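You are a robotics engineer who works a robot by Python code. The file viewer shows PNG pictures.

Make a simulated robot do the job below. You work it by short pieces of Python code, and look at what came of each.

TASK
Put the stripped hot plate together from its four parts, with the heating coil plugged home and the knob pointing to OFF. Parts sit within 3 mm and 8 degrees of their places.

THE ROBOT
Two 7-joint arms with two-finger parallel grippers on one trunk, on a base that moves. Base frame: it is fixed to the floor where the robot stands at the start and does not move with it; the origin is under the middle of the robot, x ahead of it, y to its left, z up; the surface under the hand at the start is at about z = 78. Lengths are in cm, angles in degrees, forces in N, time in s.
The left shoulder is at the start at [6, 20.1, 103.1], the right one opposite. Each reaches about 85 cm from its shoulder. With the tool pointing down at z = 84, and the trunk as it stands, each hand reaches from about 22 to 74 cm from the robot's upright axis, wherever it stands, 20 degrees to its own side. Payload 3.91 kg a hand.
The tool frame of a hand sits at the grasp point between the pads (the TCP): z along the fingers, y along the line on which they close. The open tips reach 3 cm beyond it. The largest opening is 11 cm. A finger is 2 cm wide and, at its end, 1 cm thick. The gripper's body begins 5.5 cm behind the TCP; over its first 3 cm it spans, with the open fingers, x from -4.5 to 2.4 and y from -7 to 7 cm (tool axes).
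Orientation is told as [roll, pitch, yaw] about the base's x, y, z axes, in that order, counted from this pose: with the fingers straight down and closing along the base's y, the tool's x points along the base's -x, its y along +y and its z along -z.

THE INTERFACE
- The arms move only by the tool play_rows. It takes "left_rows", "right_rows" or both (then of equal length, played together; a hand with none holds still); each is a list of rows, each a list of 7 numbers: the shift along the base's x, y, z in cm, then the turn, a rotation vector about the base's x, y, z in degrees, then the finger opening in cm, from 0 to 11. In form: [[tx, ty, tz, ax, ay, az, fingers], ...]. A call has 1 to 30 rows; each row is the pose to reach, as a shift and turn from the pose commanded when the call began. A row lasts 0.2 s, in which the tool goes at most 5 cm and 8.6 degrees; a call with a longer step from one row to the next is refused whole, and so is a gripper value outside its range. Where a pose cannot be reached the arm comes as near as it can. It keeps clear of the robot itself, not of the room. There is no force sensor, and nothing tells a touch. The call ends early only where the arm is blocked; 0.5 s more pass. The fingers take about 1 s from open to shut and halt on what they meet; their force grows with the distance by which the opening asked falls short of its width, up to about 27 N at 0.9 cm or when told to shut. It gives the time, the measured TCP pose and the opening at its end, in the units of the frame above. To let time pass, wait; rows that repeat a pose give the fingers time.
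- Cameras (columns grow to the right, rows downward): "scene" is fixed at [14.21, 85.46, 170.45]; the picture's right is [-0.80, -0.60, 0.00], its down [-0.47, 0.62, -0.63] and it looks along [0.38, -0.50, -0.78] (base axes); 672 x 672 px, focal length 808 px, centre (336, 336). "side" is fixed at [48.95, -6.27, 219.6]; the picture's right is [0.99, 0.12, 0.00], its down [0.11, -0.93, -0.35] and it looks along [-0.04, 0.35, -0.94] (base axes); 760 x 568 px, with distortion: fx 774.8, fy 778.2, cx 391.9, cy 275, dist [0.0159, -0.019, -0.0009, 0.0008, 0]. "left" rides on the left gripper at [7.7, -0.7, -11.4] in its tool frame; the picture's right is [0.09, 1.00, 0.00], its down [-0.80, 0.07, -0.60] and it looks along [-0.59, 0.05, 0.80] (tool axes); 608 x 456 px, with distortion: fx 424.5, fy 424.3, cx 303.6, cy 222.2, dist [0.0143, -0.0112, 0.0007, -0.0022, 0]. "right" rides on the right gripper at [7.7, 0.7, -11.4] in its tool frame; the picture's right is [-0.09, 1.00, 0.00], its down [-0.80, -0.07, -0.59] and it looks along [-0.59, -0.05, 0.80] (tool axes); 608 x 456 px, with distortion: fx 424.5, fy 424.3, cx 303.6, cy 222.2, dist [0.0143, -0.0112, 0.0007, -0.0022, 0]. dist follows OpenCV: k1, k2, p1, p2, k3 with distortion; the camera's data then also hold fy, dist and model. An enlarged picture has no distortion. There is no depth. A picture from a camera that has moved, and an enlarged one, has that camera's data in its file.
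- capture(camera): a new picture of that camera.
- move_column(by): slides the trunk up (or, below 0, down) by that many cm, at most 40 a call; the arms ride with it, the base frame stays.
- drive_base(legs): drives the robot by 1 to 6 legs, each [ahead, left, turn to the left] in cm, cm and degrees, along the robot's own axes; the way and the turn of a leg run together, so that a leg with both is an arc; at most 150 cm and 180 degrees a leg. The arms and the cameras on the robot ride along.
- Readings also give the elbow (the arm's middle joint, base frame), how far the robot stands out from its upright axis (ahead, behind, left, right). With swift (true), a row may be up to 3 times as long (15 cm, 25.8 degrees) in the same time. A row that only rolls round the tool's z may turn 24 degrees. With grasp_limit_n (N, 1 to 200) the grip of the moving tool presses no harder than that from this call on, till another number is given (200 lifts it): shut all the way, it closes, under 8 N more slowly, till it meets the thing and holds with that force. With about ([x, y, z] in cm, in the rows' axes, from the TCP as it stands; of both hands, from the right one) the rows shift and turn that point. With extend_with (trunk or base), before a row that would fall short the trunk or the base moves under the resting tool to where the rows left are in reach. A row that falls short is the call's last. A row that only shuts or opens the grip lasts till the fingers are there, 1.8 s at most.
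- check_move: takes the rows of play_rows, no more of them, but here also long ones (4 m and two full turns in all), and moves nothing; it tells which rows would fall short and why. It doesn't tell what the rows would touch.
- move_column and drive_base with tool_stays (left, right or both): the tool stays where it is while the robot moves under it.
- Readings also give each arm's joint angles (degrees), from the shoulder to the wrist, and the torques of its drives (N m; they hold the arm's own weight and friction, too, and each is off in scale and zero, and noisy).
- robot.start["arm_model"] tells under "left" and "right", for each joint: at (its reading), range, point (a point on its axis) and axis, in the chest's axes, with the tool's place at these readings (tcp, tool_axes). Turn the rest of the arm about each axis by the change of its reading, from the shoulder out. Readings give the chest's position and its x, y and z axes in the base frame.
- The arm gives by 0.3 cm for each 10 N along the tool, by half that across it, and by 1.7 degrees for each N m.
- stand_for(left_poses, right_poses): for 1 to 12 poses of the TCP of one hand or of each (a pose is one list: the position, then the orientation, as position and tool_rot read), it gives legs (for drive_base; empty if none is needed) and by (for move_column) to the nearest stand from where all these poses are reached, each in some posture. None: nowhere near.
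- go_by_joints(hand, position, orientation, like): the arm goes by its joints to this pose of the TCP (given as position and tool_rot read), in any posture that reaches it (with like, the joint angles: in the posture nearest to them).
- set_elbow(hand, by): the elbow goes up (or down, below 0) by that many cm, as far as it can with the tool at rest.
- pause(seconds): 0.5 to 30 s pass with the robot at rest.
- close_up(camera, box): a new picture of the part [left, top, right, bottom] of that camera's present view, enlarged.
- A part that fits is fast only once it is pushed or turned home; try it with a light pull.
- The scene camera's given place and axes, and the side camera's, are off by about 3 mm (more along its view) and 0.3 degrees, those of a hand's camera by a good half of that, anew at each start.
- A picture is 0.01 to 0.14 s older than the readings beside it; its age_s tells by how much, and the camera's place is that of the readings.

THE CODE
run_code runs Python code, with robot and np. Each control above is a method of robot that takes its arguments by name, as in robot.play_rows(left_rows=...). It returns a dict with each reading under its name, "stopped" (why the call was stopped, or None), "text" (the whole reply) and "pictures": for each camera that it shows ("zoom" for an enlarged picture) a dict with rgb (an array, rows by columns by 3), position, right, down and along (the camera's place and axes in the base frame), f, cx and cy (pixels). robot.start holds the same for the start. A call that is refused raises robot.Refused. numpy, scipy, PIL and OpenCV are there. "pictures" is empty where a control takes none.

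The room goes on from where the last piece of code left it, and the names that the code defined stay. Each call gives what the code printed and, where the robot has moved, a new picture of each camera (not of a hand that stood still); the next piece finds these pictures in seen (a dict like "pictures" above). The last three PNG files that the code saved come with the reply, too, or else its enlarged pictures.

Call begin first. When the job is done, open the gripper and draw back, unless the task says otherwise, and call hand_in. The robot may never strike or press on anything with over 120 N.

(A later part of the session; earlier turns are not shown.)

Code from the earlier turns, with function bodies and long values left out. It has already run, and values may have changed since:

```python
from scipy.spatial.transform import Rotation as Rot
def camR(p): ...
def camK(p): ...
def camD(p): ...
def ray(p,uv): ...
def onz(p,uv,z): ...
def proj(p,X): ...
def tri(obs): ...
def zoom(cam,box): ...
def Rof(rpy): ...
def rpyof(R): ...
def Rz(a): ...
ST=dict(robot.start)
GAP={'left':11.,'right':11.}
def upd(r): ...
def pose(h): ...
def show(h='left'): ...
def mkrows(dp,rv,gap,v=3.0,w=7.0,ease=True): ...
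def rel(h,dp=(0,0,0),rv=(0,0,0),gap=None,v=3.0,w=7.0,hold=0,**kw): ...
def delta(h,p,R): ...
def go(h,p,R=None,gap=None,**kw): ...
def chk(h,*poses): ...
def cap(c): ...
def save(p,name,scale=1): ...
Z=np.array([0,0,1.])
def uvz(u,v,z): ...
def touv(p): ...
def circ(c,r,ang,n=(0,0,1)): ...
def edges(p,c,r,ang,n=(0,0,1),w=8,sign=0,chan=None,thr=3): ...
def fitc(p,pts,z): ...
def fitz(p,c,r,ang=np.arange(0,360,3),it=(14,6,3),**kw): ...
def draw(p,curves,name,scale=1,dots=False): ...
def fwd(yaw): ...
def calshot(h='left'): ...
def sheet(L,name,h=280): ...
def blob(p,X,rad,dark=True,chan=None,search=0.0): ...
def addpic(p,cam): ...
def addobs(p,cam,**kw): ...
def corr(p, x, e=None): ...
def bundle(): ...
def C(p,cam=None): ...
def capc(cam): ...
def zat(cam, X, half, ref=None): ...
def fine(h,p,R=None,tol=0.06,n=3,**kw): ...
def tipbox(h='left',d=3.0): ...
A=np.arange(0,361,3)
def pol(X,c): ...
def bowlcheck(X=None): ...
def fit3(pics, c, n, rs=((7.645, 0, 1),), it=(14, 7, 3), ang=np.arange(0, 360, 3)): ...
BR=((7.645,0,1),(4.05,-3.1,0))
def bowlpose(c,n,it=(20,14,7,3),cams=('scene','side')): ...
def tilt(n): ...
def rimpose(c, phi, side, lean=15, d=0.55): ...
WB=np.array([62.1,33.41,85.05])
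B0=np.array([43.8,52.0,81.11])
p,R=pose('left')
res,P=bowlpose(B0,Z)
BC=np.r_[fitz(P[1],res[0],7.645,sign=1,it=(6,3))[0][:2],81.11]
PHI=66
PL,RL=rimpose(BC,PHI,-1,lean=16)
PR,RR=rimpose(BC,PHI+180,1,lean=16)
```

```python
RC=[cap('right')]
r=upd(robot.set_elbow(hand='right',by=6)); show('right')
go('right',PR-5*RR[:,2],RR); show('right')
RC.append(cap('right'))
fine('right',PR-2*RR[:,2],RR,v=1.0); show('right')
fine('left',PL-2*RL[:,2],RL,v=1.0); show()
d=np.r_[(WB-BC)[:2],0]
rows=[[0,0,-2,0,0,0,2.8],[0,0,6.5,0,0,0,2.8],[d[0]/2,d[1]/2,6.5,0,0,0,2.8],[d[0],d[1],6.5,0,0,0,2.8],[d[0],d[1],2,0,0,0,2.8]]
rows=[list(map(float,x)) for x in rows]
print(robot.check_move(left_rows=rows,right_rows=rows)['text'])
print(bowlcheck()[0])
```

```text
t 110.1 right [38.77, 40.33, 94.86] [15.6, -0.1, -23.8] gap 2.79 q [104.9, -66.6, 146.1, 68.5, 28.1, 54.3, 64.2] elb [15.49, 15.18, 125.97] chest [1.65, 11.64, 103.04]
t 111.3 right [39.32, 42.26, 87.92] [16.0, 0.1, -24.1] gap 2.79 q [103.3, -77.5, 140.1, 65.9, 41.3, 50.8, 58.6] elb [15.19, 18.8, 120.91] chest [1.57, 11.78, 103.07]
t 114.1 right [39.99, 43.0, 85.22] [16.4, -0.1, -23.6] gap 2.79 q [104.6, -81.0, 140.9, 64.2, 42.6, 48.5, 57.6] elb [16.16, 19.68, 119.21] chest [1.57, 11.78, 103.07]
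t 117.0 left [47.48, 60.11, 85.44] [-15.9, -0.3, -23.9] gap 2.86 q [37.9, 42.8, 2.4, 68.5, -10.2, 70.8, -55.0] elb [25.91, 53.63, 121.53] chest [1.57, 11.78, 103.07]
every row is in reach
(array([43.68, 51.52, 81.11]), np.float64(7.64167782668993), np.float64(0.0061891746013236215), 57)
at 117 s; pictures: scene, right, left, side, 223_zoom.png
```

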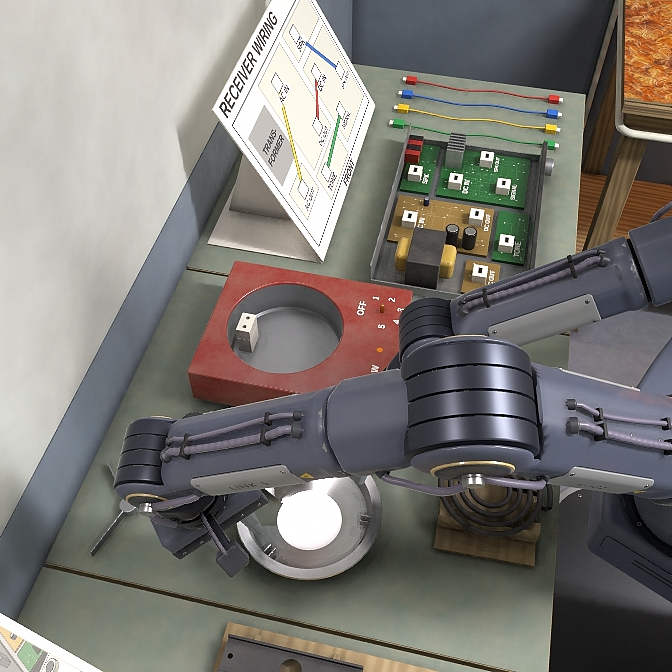

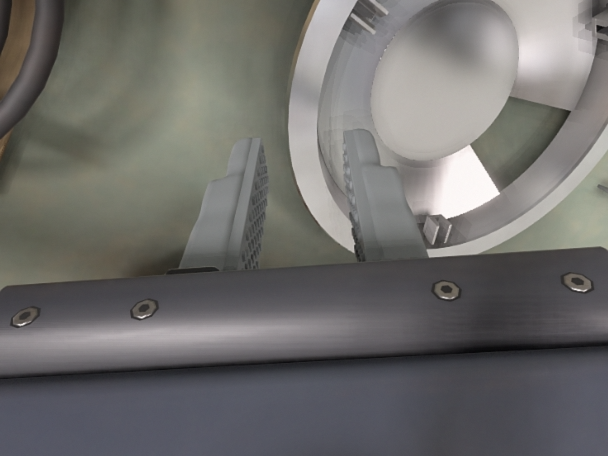

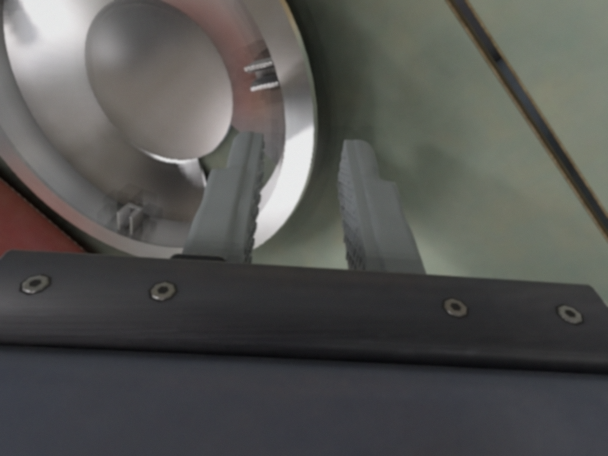

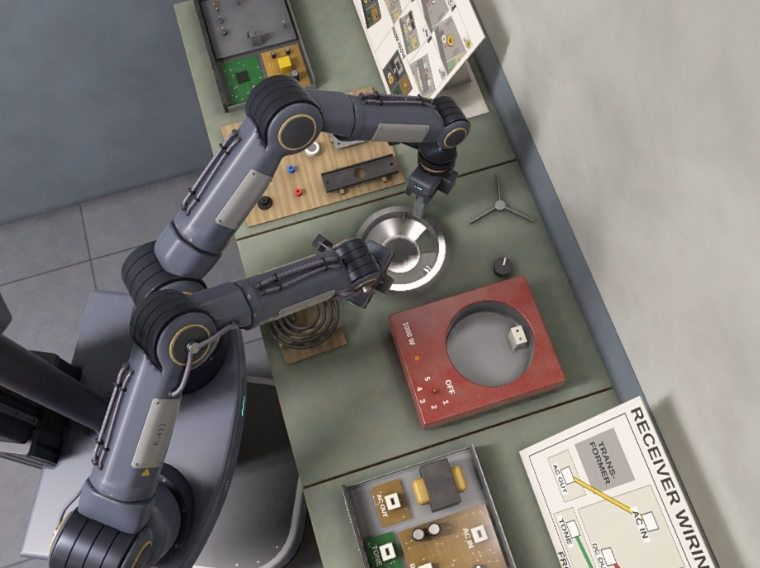

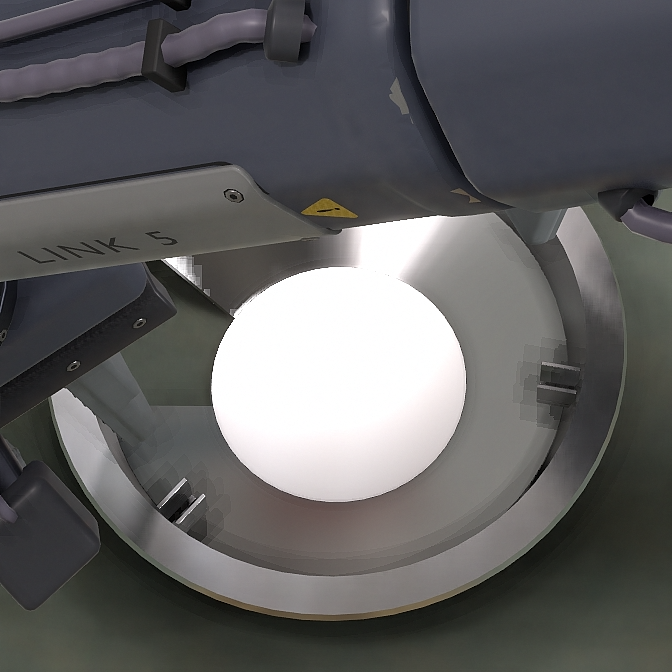

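```python
def both(dl,dr,rvl=(0,0,0),rvr=(0,0,0),gap=None,v=1.0,hold=0):
    if gap is not None: GAP['left']=GAP['right']=gap
    dl,dr,rvl,rvr=[np.array(x,float) for x in(dl,dr,rvl,rvr)]
    n=int(max(1,np.ceil(max(np.linalg.norm(dl),np.linalg.norm(dr))/v),np.ceil(max(np.linalg.norm(rvl),np.linalg.norm(rvr))/5)))
    s=np.cumsum(np.r_[0.5,np.ones(n-1),0.5])/n if n>1 else np.array([1.]); s=np.r_[s,np.ones(hold)]
    L=[list(map(float,np.r_[dl*k,rvl*k,GAP['left']])) for k in s]; Rr=[list(map(float,np.r_[dr*k,rvr*k,GAP['right']])) for k in s]
    return upd(robot.play_rows(left_rows=L,right_rows=Rr))
def rigid2(dp,rv=(0,0,0),c=None,**kw):
    dp=np.array(dp,float); pl,pr=pose('left')[0],pose('right')[0]
    c=(pl+pr)/2 if c is None else np.array(c); Q=Rot.from_rotvec(rv,degrees=True).as_matrix()
    return both(dp+Q@(pl-c)-(pl-c),dp+Q@(pr-c)-(pr-c),rv,rv,**kw)
for k in (1,0,0):
    a_=delta('left',PL-k*RL[:,2],RL); b_=delta('right',PR-k*RR[:,2],RR); both(a_[0],b_[0],a_[1],b_[1],v=0.5)
show();show('right'); print(PL,PR)
chk_=bowlcheck()[0]; print(chk_)
if np.linalg.norm(chk_[0]-BC)<0.15:
    both([0,0,0],[0,0,0],gap=1.8,hold=1); both([0,0,0],[0,0,0],gap=0,hold=2); show();show('right')
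    if min(ST['left_finger_gap'],ST['right_finger_gap'])>0.9:
        rigid2([0,0,1.5],v=0.5); show();show('right')
        res,P=bowlpose(BC+[0,0,1.5],Z); print(res,tilt(res[1]))
```

```text
t 120.1 left [47.3, 59.76, 83.24] [-15.9, 0.2, -24.2] gap 2.86 q [38.0, 44.4, 2.2, 69.9, -10.6, 68.0, -54.9] elb [26.34, 53.49, 121.07] chest [1.57, 11.78, 103.12]
t 120.1 right [40.23, 43.39, 83.13] [16.0, 0.1, -23.7] gap 2.79 q [106.1, -83.4, 142.5, 62.2, 41.7, 47.4, 58.4] elb [16.96, 20.05, 118.01] chest [1.57, 11.78, 103.12]
[47.28 59.62 83.31] [40.08 43.43 83.31]
(array([43.68, 51.52, 81.11]), np.float64(7.642968109317092), np.float64(0.001521910614253219), 54)
t 122.2 left [47.25, 59.74, 83.33] [-16.3, 0.2, -24.3] gap 1.14 q [38.1, 44.5, 2.3, 69.8, -10.5, 68.3, -55.1] elb [26.55, 53.29, 120.85] chest [1.56, 11.77, 103.12]
t 122.2 right [40.14, 43.4, 83.25] [16.3, -0.2, -24.0] gap 1.17 q [105.9, -83.3, 142.5, 62.5, 41.9, 46.8, 58.4] elb [16.8, 20.4, 117.84] chest [1.56, 11.77, 103.12]
t 123.6 left [47.32, 59.66, 84.62] [-16.3, 0.2, -24.4] gap 1.13 q [37.6, 42.9, 2.3, 69.6, -10.4, 70.0, -54.9] elb [25.88, 53.29, 121.44] chest [1.66, 11.77, 103.18]
t 123.6 right [40.28, 43.44, 84.66] [16.6, -0.1, -24.0] gap 1.17 q [104.7, -82.6, 139.9, 62.5, 44.2, 48.9, 57.6] elb [15.98, 20.34, 118.12] chest [1.66, 11.77, 103.18]
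(array([43.78, 51.61, 82.65]), array([-0.  ,  0.01,  1.  ]), 0.01701843607150666, 136, 252) (np.float64(0.7), np.float64(106.0))
at 124 s; pictures: scene, right, left, side, 228_zoom.png, 232_zoom.png, 233_zoom.png
```

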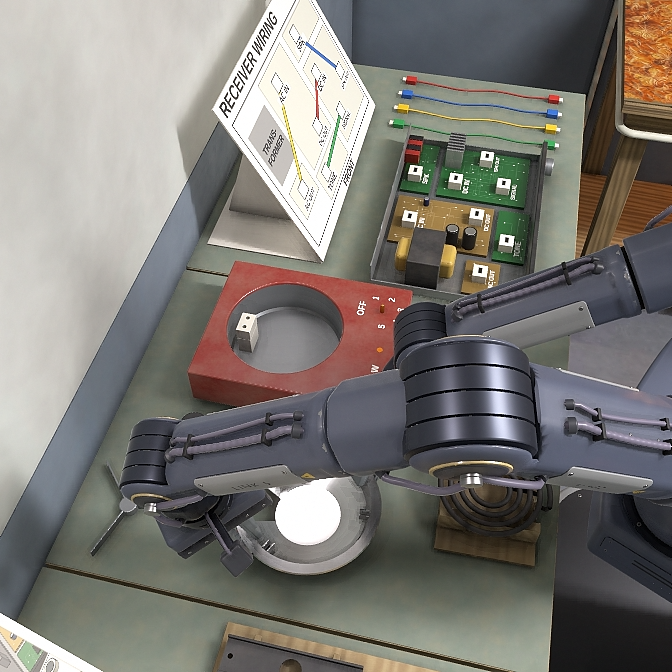

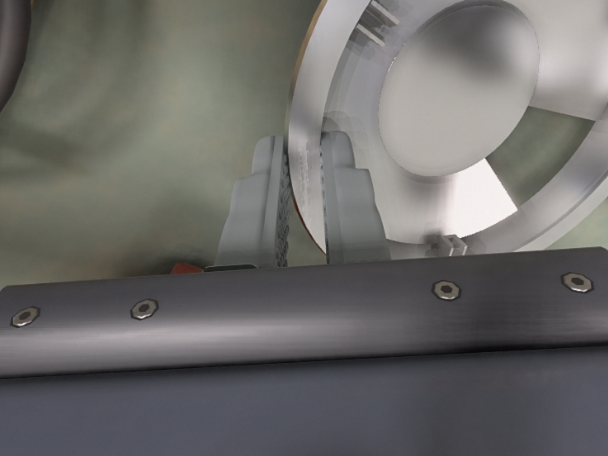

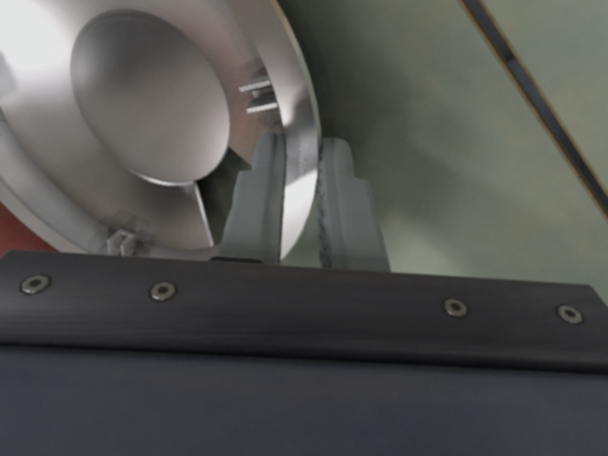

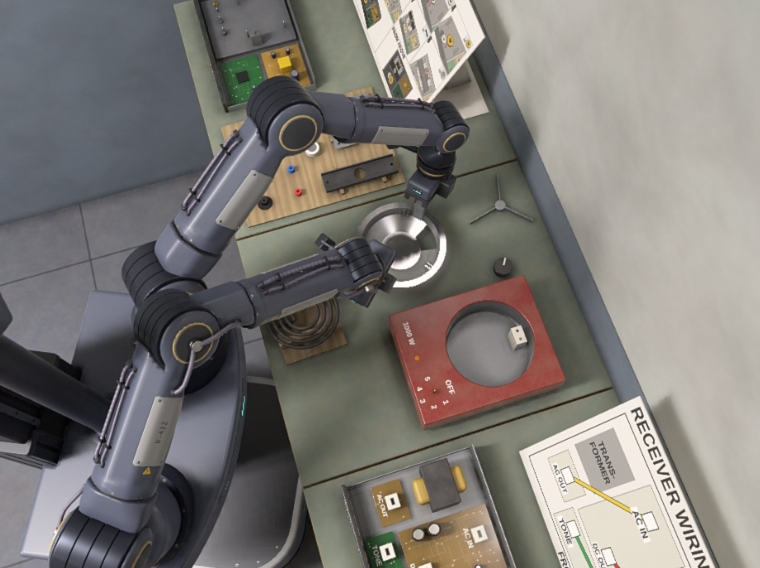

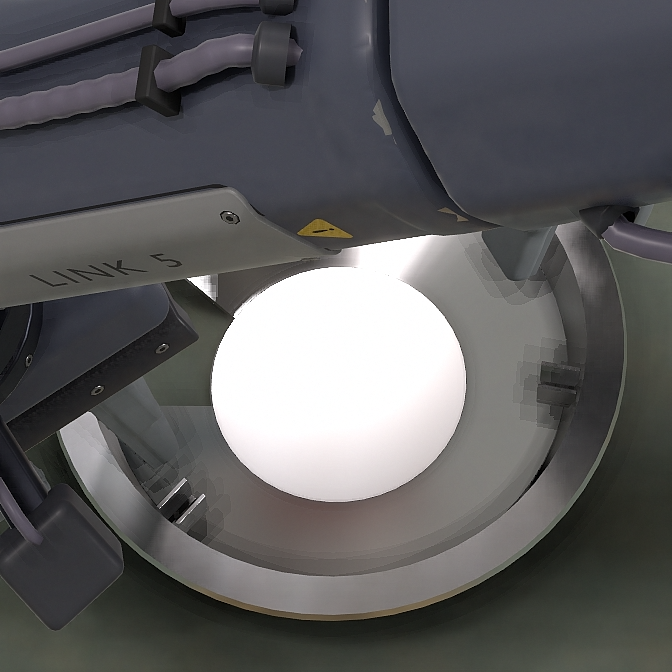

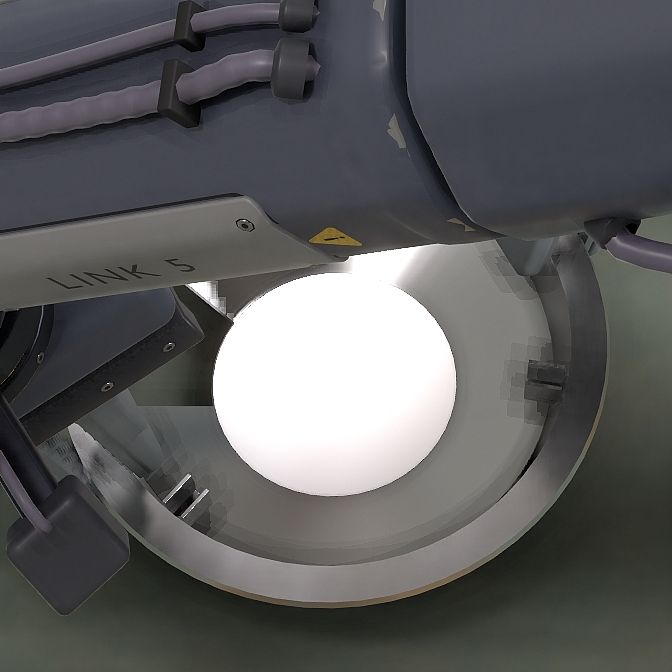

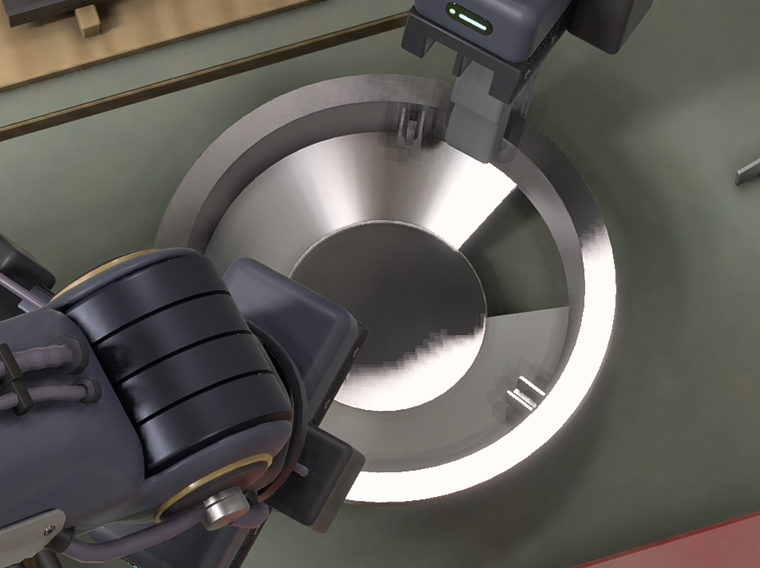

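```python
def mid(): return (pose('left')[0]+pose('right')[0])/2
OFF=res[0]-mid(); print(OFF)
rigid2([0,0,7],v=1.0); show();show('right')
res,P=bowlpose(mid()+OFF,Z); print(res,tilt(res[1]),res[0]-mid())
if np.linalg.norm(res[0]-mid()-OFF)<0.35:
    d=np.r_[(WB-res[0])[:2],0]
    rigid2(d/2,[0,0,-1.1],v=1.0); show();show('right')
    res,P=bowlpose(mid()+OFF,Z); print(res,tilt(res[1]),res[0]-mid())
```

```text
[-0.02  0.06 -1.99]
t 125.6 left [47.34, 59.53, 91.81] [-16.5, 0.0, -24.5] gap 1.13 q [35.7, 36.9, 2.8, 67.1, -9.7, 79.1, -54.2] elb [24.18, 52.16, 124.53] chest [1.64, 11.75, 103.18]
t 125.6 right [40.33, 43.5, 91.84] [16.6, -0.4, -24.1] gap 1.17 q [102.8, -77.1, 135.8, 60.5, 42.3, 57.1, 60.1] elb [14.77, 18.9, 121.21] chest [1.64, 11.75, 103.18]
(array([43.84, 51.49, 89.76]), array([0.01, 0.01, 1.  ]), 0.028517117404939007, 111, 271) (np.float64(0.8), np.float64(22.0)) [ 0.01 -0.02 -2.07]
t 129.1 left [56.6, 50.48, 91.79] [-16.2, -0.1, -25.6] gap 1.13 q [22.9, 46.1, 4.0, 57.1, -10.4, 81.5, -42.2] elb [30.21, 48.53, 121.76] chest [1.7, 11.72, 103.13]
t 129.1 right [49.22, 34.46, 91.61] [16.3, -0.4, -25.3] gap 1.18 q [112.7, -73.9, 132.2, 64.6, 45.0, 57.3, 46.0] elb [20.05, 16.39, 122.25] chest [1.7, 11.72, 103.13]
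(array([52.85, 42.46, 89.56]), array([-0.  , -0.01,  1.  ]), 0.026514159672001547, 148, 319) (np.float64(0.4), np.float64(263.0)) [-0.06 -0.01 -2.14]
at 129 s; pictures: scene, right, left, side, 237_zoom.png, 239_zoom.png, 240_zoom.png
```

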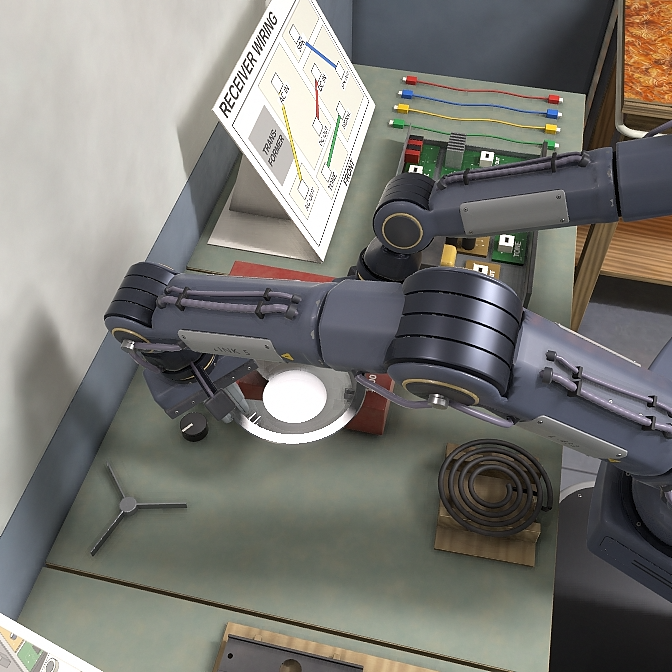

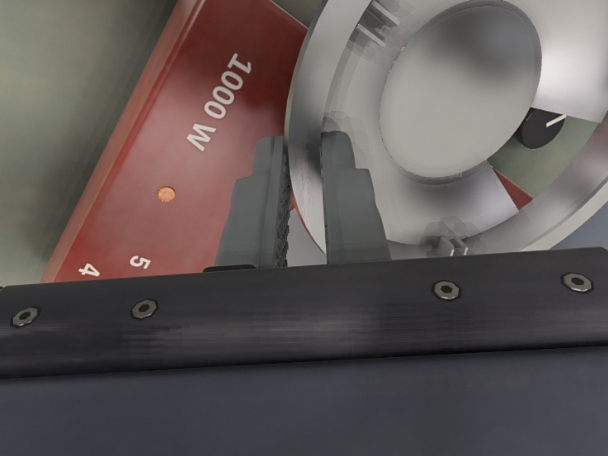

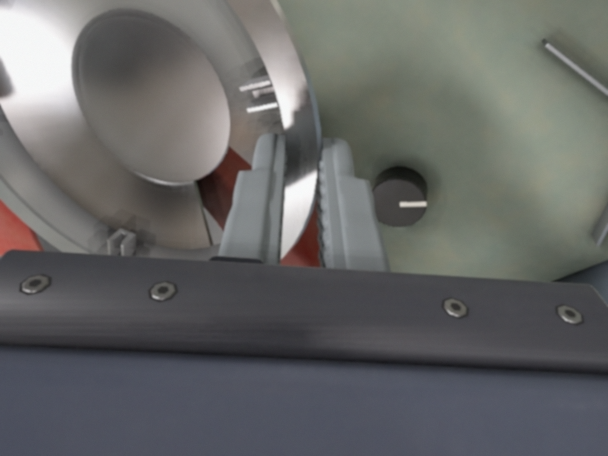

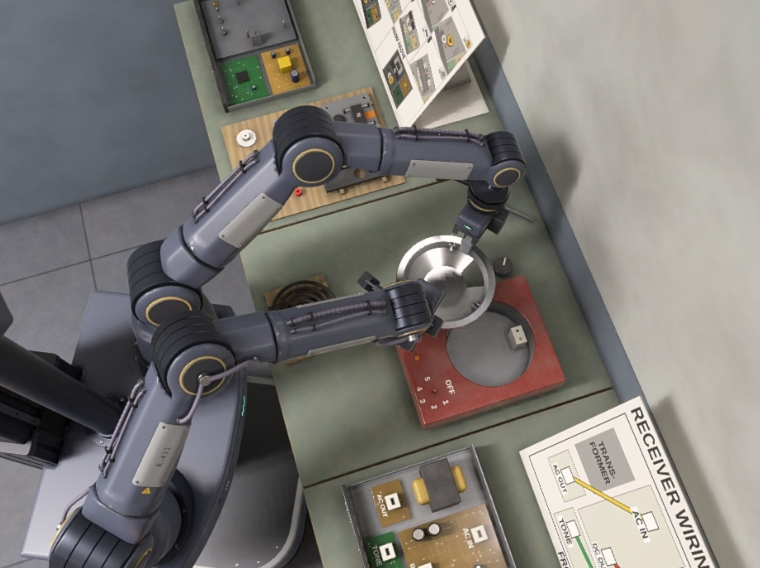

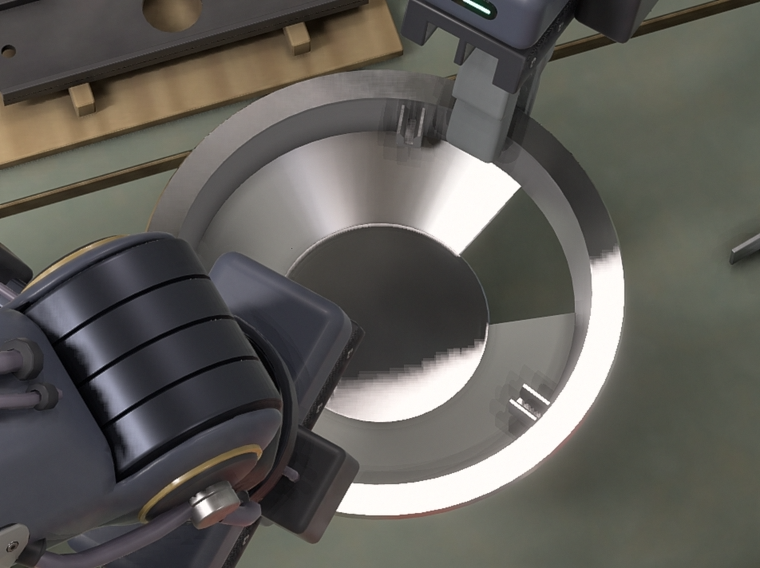

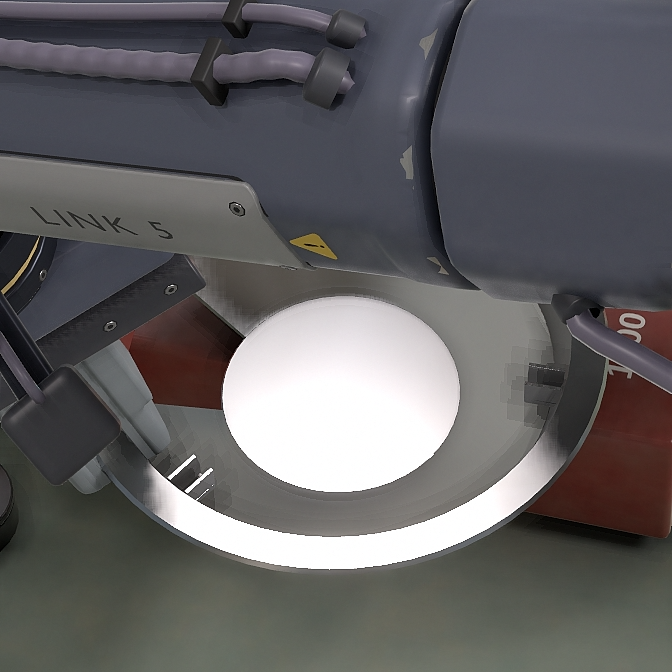

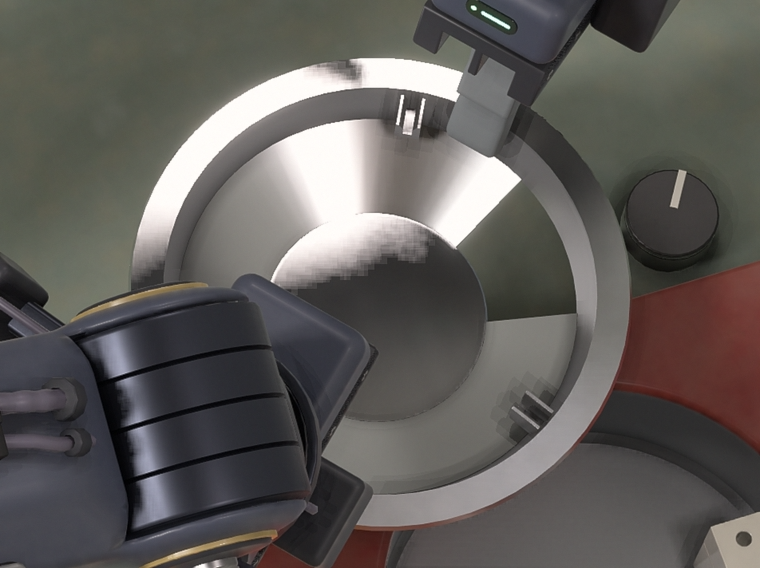

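```python
OFF=res[0]-mid()
d=np.r_[(WB-res[0])[:2],-0.8]
rigid2(d,[0,0,-1.1],v=1.0); show();show('right')
res,P=bowlpose(mid()+OFF,Z); print(res,tilt(res[1]),res[0]-mid())
def bowlmodel(c,n,win=24.07):
    out=[circ(c,7.645,A,n),circ(c-3.1*n,4.05,A,n)]
    for s in(-22.5,22.5):
        out.append(np.linspace(circ(c-3.1*n,4.05,[win+s],n)[0],circ(c-1.75*n,7.1,[win+s],n)[0],12))
    return out
draw(P[0],bowlmodel(*res[:2]),'a.png',dots=True); draw(P[1],bowlmodel(*res[:2]),'b.png',dots=True)
```

```text
t 132.4 left [65.7, 41.35, 90.97] [-16.3, 0.0, -26.3] gap 1.13 q [11.9, 64.2, 4.3, 30.0, -10.4, 91.7, -34.4] elb [37.56, 42.32, 114.65] chest [1.62, 11.6, 103.17]
t 132.4 right [58.32, 25.47, 90.83] [16.5, 0.0, -26.0] gap 1.17 q [126.0, -75.0, 127.6, 59.1, 48.9, 61.6, 34.1] elb [26.38, 13.0, 120.55] chest [1.62, 11.6, 103.17]
(array([62.14, 33.42, 88.83]), array([0.01, 0.01, 1.  ]), 0.017593594574988103, 162, 291) (np.float64(0.6), np.float64(30.0)) [ 0.13  0.01 -2.07]
at 132 s; pictures: scene, right, left, side, a.png, b.png
```

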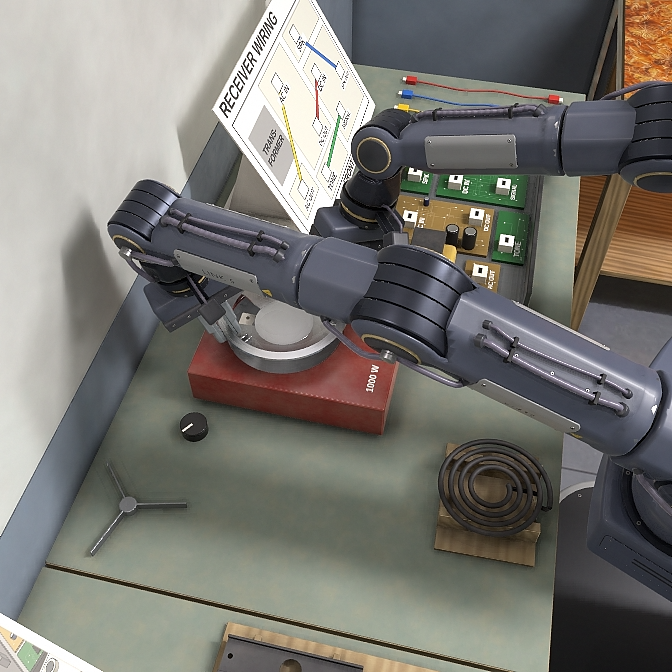

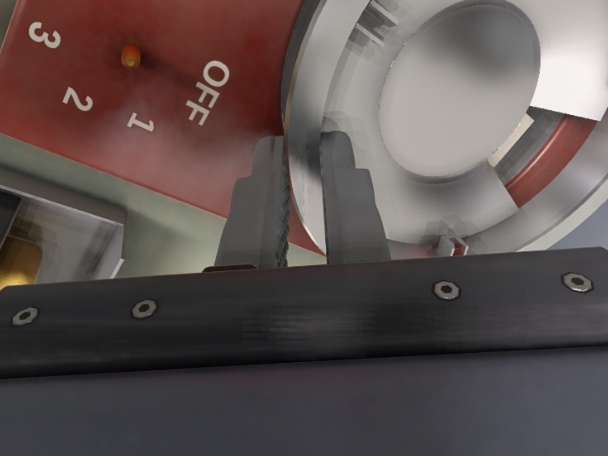

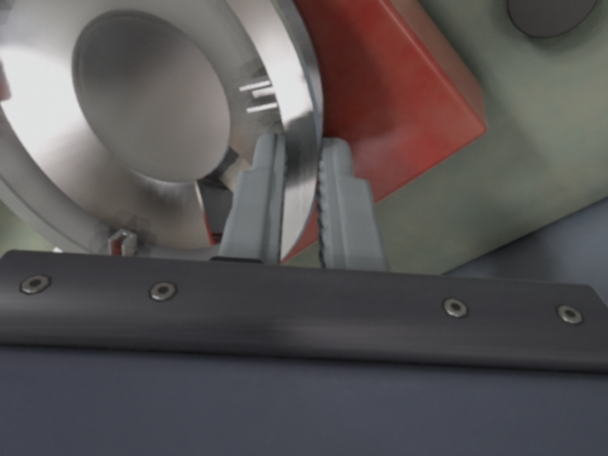

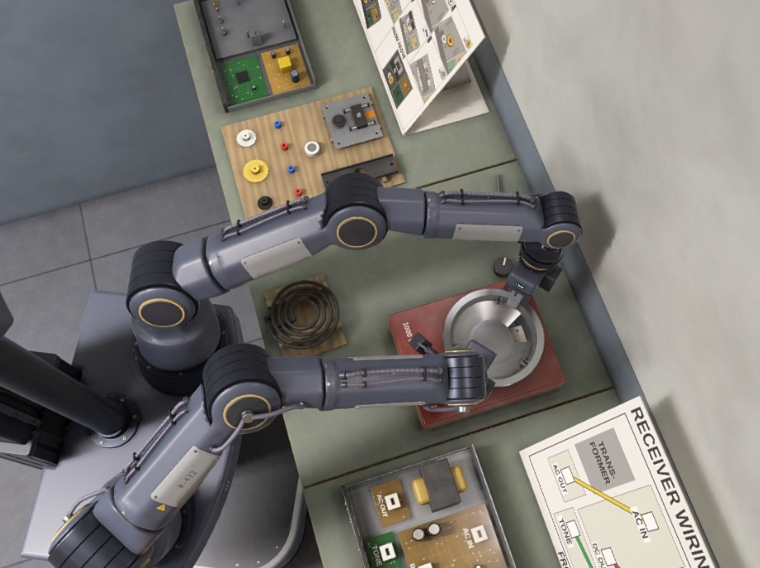

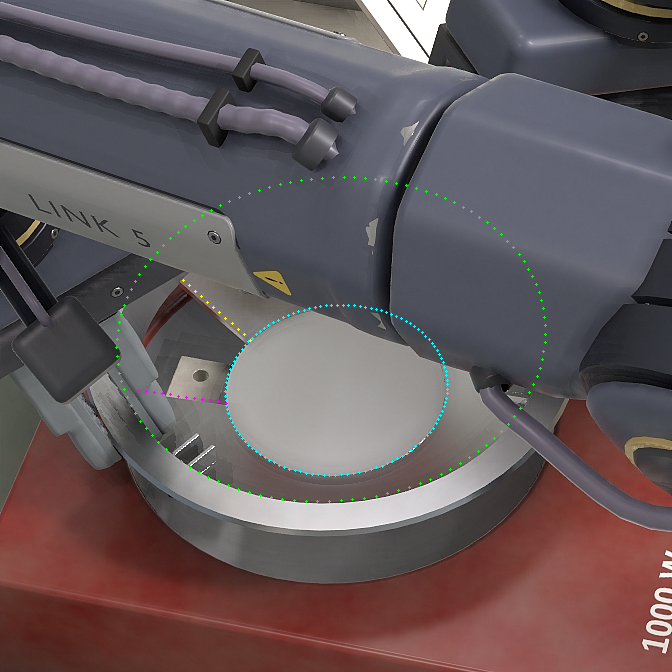

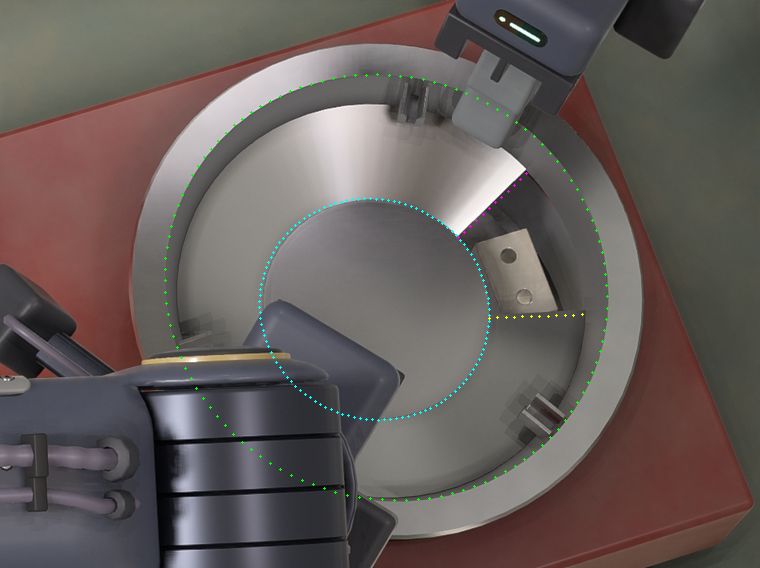

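```python
rigid2([-0.03,0,-1.4],[0,0,-0.3],v=0.5); show();show('right')
res,P=bowlpose(mid()+OFF,Z); print(res,tilt(res[1]),res[0]-mid())
d=np.r_[(WB-res[0])[:2],88.3-mid()[2]]; print(d)
if np.linalg.norm(d[:2])<0.3 and tilt(res[1])[0]<2:
    rigid2(d,v=0.4); show();show('right')
    res,P=bowlpose(mid()+OFF,Z); print(res,tilt(res[1]),res[0]-mid())
draw(P[0],bowlmodel(*res[:2]),'a.png',dots=True); draw(P[1],bowlmodel(*res[:2]),'b.png',dots=True)
```

```text
t 133.5 left [66.01, 41.35, 89.39] [-16.7, -0.1, -26.8] gap 1.13 q [12.4, 65.8, 4.4, 29.6, -10.3, 90.9, -35.3] elb [37.6, 42.27, 114.01] chest [1.62, 11.61, 103.17]
t 133.5 right [58.31, 25.41, 89.59] [16.4, -0.3, -26.6] gap 1.17 q [126.0, -76.0, 127.9, 59.9, 49.6, 60.0, 33.7] elb [26.76, 13.57, 119.99] chest [1.62, 11.61, 103.17]
(array([62.15, 33.35, 87.43]), array([-0.01,  0.01,  1.  ]), 0.011864986554065204, 168, 272) (np.float64(0.7), np.float64(120.0)) [-0.01 -0.03 -2.06]
[-0.05  0.06 -1.19]
t 134.5 left [65.95, 41.31, 88.39] [-16.4, -0.1, -26.7] gap 1.13 q [12.8, 66.0, 4.3, 31.0, -10.4, 89.0, -35.3] elb [37.82, 42.73, 113.76] chest [1.6, 11.6, 103.18]
t 134.5 right [58.2, 25.53, 88.47] [16.4, -0.1, -26.5] gap 1.17 q [126.4, -77.0, 128.3, 60.0, 50.2, 59.0, 33.3] elb [27.1, 13.31, 119.23] chest [1.6, 11.6, 103.18]
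(array([62.12, 33.44, 86.31]), array([-0.01,  0.01,  1.  ]), 0.016757909548921646, 148, 270) (np.float64(0.7), np.float64(119.0)) [ 0.04  0.02 -2.12]
at 135 s; pictures: scene, right, left, side, a.png, b.png
```

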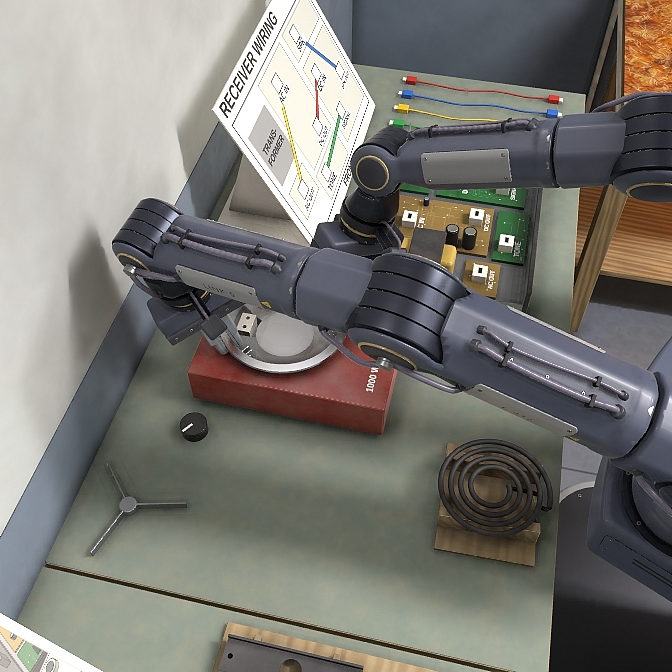

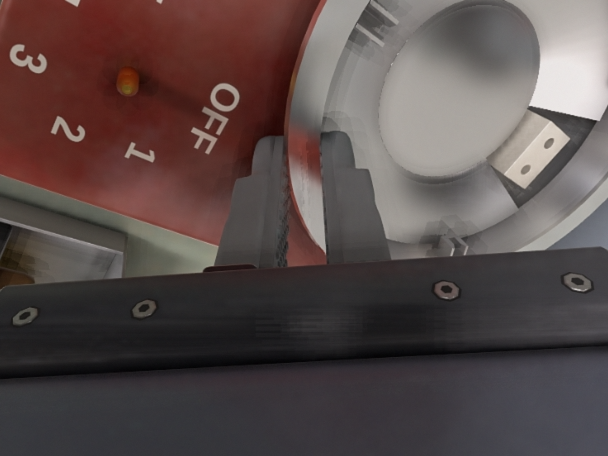

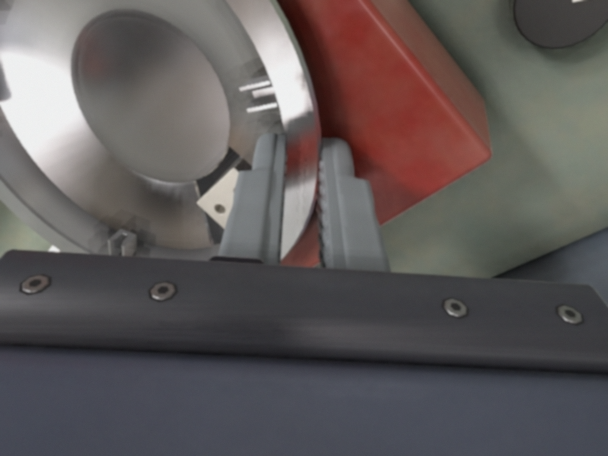

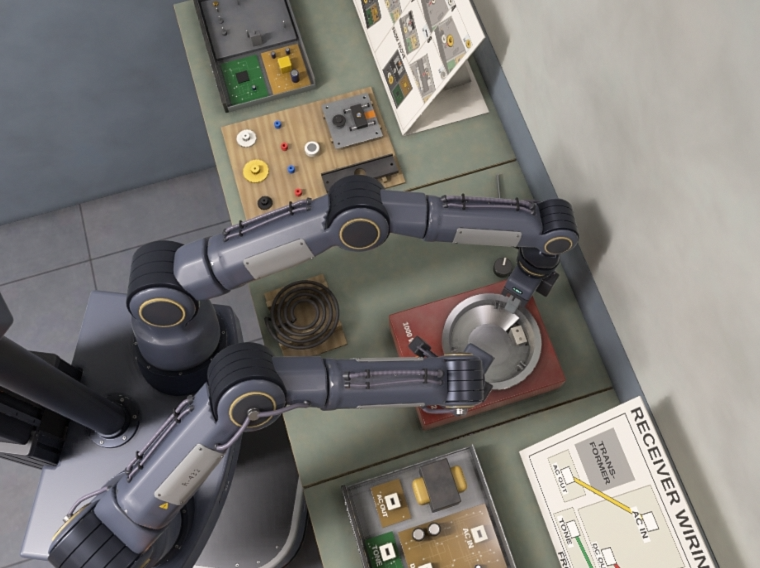

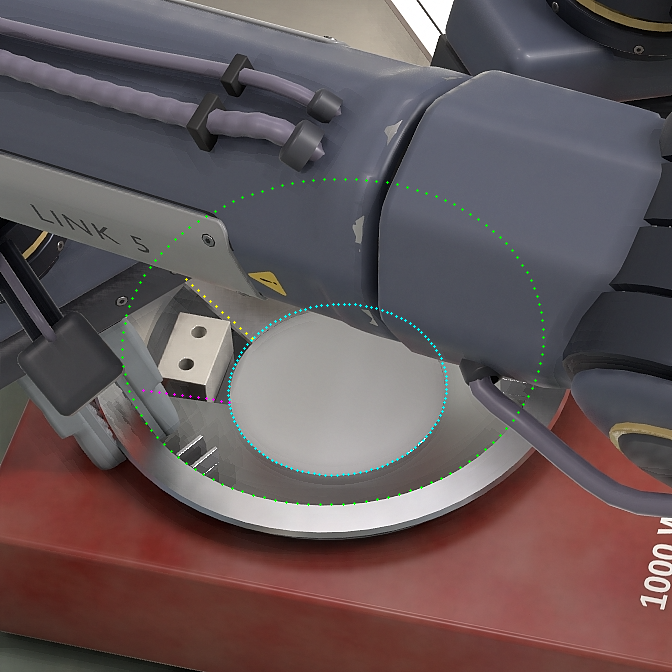

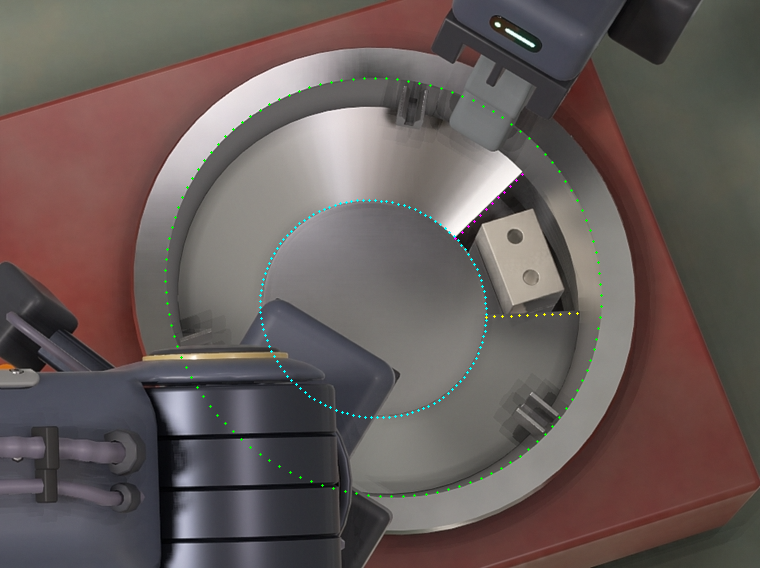

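```python
rigid2([0,0,-0.3],v=0.3); show();show('right')
rows=[[0,0,0,0,0,0,g] for g in (0.5,0.9,1.3,1.65,2.0,2.4,2.4)]
upd(robot.play_rows(left_rows=rows,right_rows=rows)); GAP['left']=GAP['right']=2.4
both(-3*pose('left')[1][:,2]+[0,0,0],-3*pose('right')[1][:,2],v=1.0); show();show('right')
res,P=bowlpose(WB,Z); print(res,tilt(res[1]))
draw(P[0],bowlmodel(*res[:2]),'a.png',dots=True); draw(P[1],bowlmodel(*res[:2]),'b.png',dots=True)
```

```text
t 134.9 left [65.94, 41.32, 88.38] [-16.4, -0.2, -26.7] gap 1.13 q [12.9, 66.2, 4.3, 30.6, -10.3, 89.1, -35.4] elb [37.57, 42.68, 113.67] chest [1.55, 11.58, 103.15]
t 134.9 right [58.19, 25.53, 88.47] [16.4, -0.2, -26.5] gap 1.17 q [126.5, -77.2, 128.3, 59.8, 50.2, 59.0, 33.4] elb [27.11, 13.67, 119.2] chest [1.55, 11.58, 103.15]
t 139.2 left [66.45, 42.25, 90.94] [-16.2, -0.1, -26.5] gap 2.36 q [12.2, 67.0, 4.1, 24.1, -10.5, 94.7, -35.8] elb [37.9, 42.15, 113.37] chest [1.75, 11.61, 103.06]
t 139.2 right [57.83, 24.74, 90.89] [16.0, -0.1, -26.3] gap 2.37 q [125.2, -74.2, 126.8, 61.6, 49.3, 61.3, 33.0] elb [25.97, 13.0, 120.64] chest [1.75, 11.61, 103.06]
(array([62.1 , 33.47, 84.99]), array([ 0., -0.,  1.]), 0.02069755372122639, 178, 363) (np.float64(0.2), np.float64(327.0))
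at 139 s; pictures: scene, right, left, side, a.png, b.png
```

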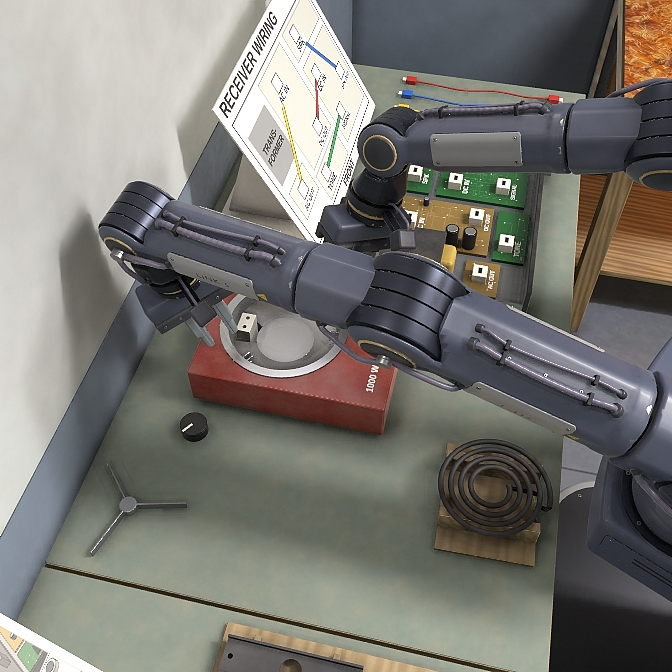

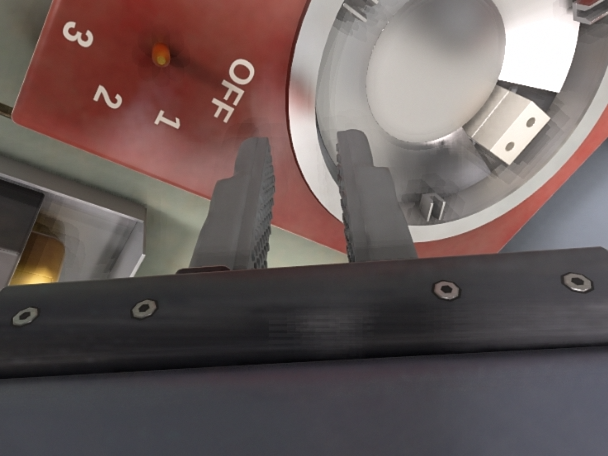

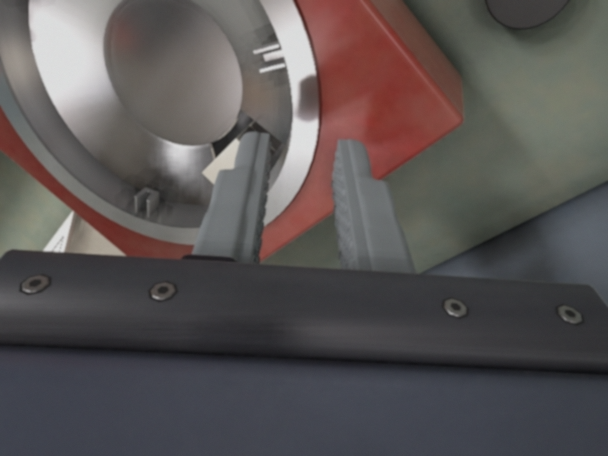

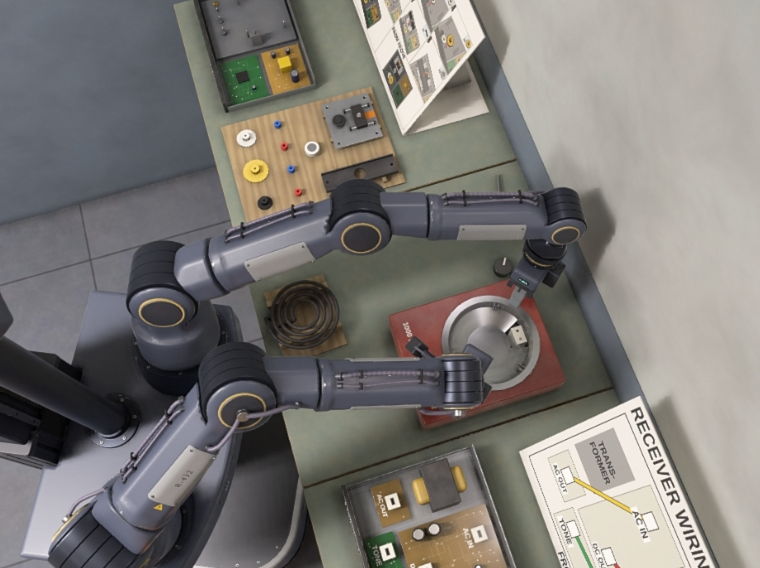

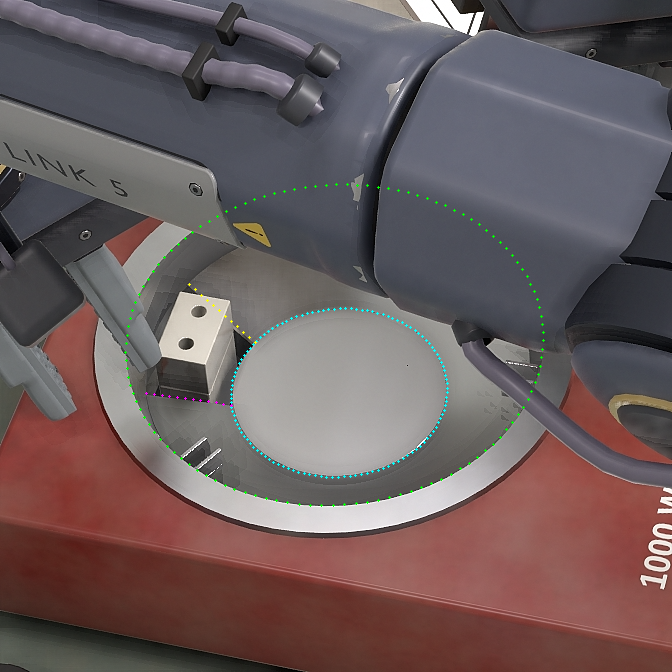

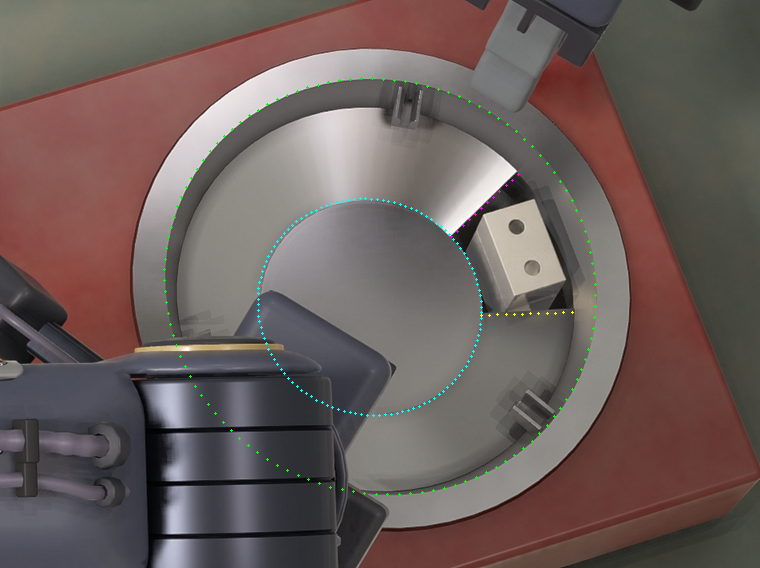

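```python
WBf=res[0].copy()
both([-3,0,6],[-2,-2,7],v=2.5)
go('right',[45,10,106],[0,0,-15]); go('right',[34,-8,110],[0,0,0]); show('right')
go('left',[56,56,98],[0,0,38.6],gap=2.5); show()
a=zat('scene',WBf,80); b=zat('side',WBf,70); res=fit3([a,b],WBf,Z,BR); print(res,tilt(res[1]))
save(a,'a.png');save(b,'b.png')
```

```text
off by 0.41024382993531994 t: 144.9
left_position: [63.33, 42.17, 96.77]
left_tool_rot: [-16.1, -0.1, -26.5]
left_finger_gap: 2.36
left_joint angles: [11.4, 55.4, 4.3, 36.4, -10.0, 94.2, -34.1]
left_joint torques: [-6.43, -19.56, 2.11, -4.94, 0.24, 0.16, 0.07]
left_elbow: [34.86, 43.36, 119.08]
right_position: [34.05, -8.37, 110.17]
right_tool_rot: [0.7, -0.2, 0.3]
right_finger_gap: 2.37
right_joint angles: [71.9, -23.4, 71
t 144.9 right [34.05, -8.37, 110.17] [0.7, -0.2, 0.3] gap 2.37 q [71.9, -23.4, 71.6, 107.9, 2.8, 79.0, -2.9] elb [3.0, -7.02, 136.56] chest [1.58, 11.56, 103.12]
t 147.5 left [55.97, 56.2, 97.88] [0.3, 0.4, 38.7] gap 2.47 q [14.9, 37.9, -10.8, 59.6, -12.3, 75.7, 18.4] elb [27.67, 45.76, 126.31] chest [1.53, 11.52, 103.29]
(array([62.1 , 33.46, 85.1 ]), array([-0.01,  0.01,  1.  ]), 0.011037136110237267, 223, 318) (np.float64(0.7), np.float64(122.0))
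at 147 s; pictures: scene, right, left, side, a.png, b.png
```

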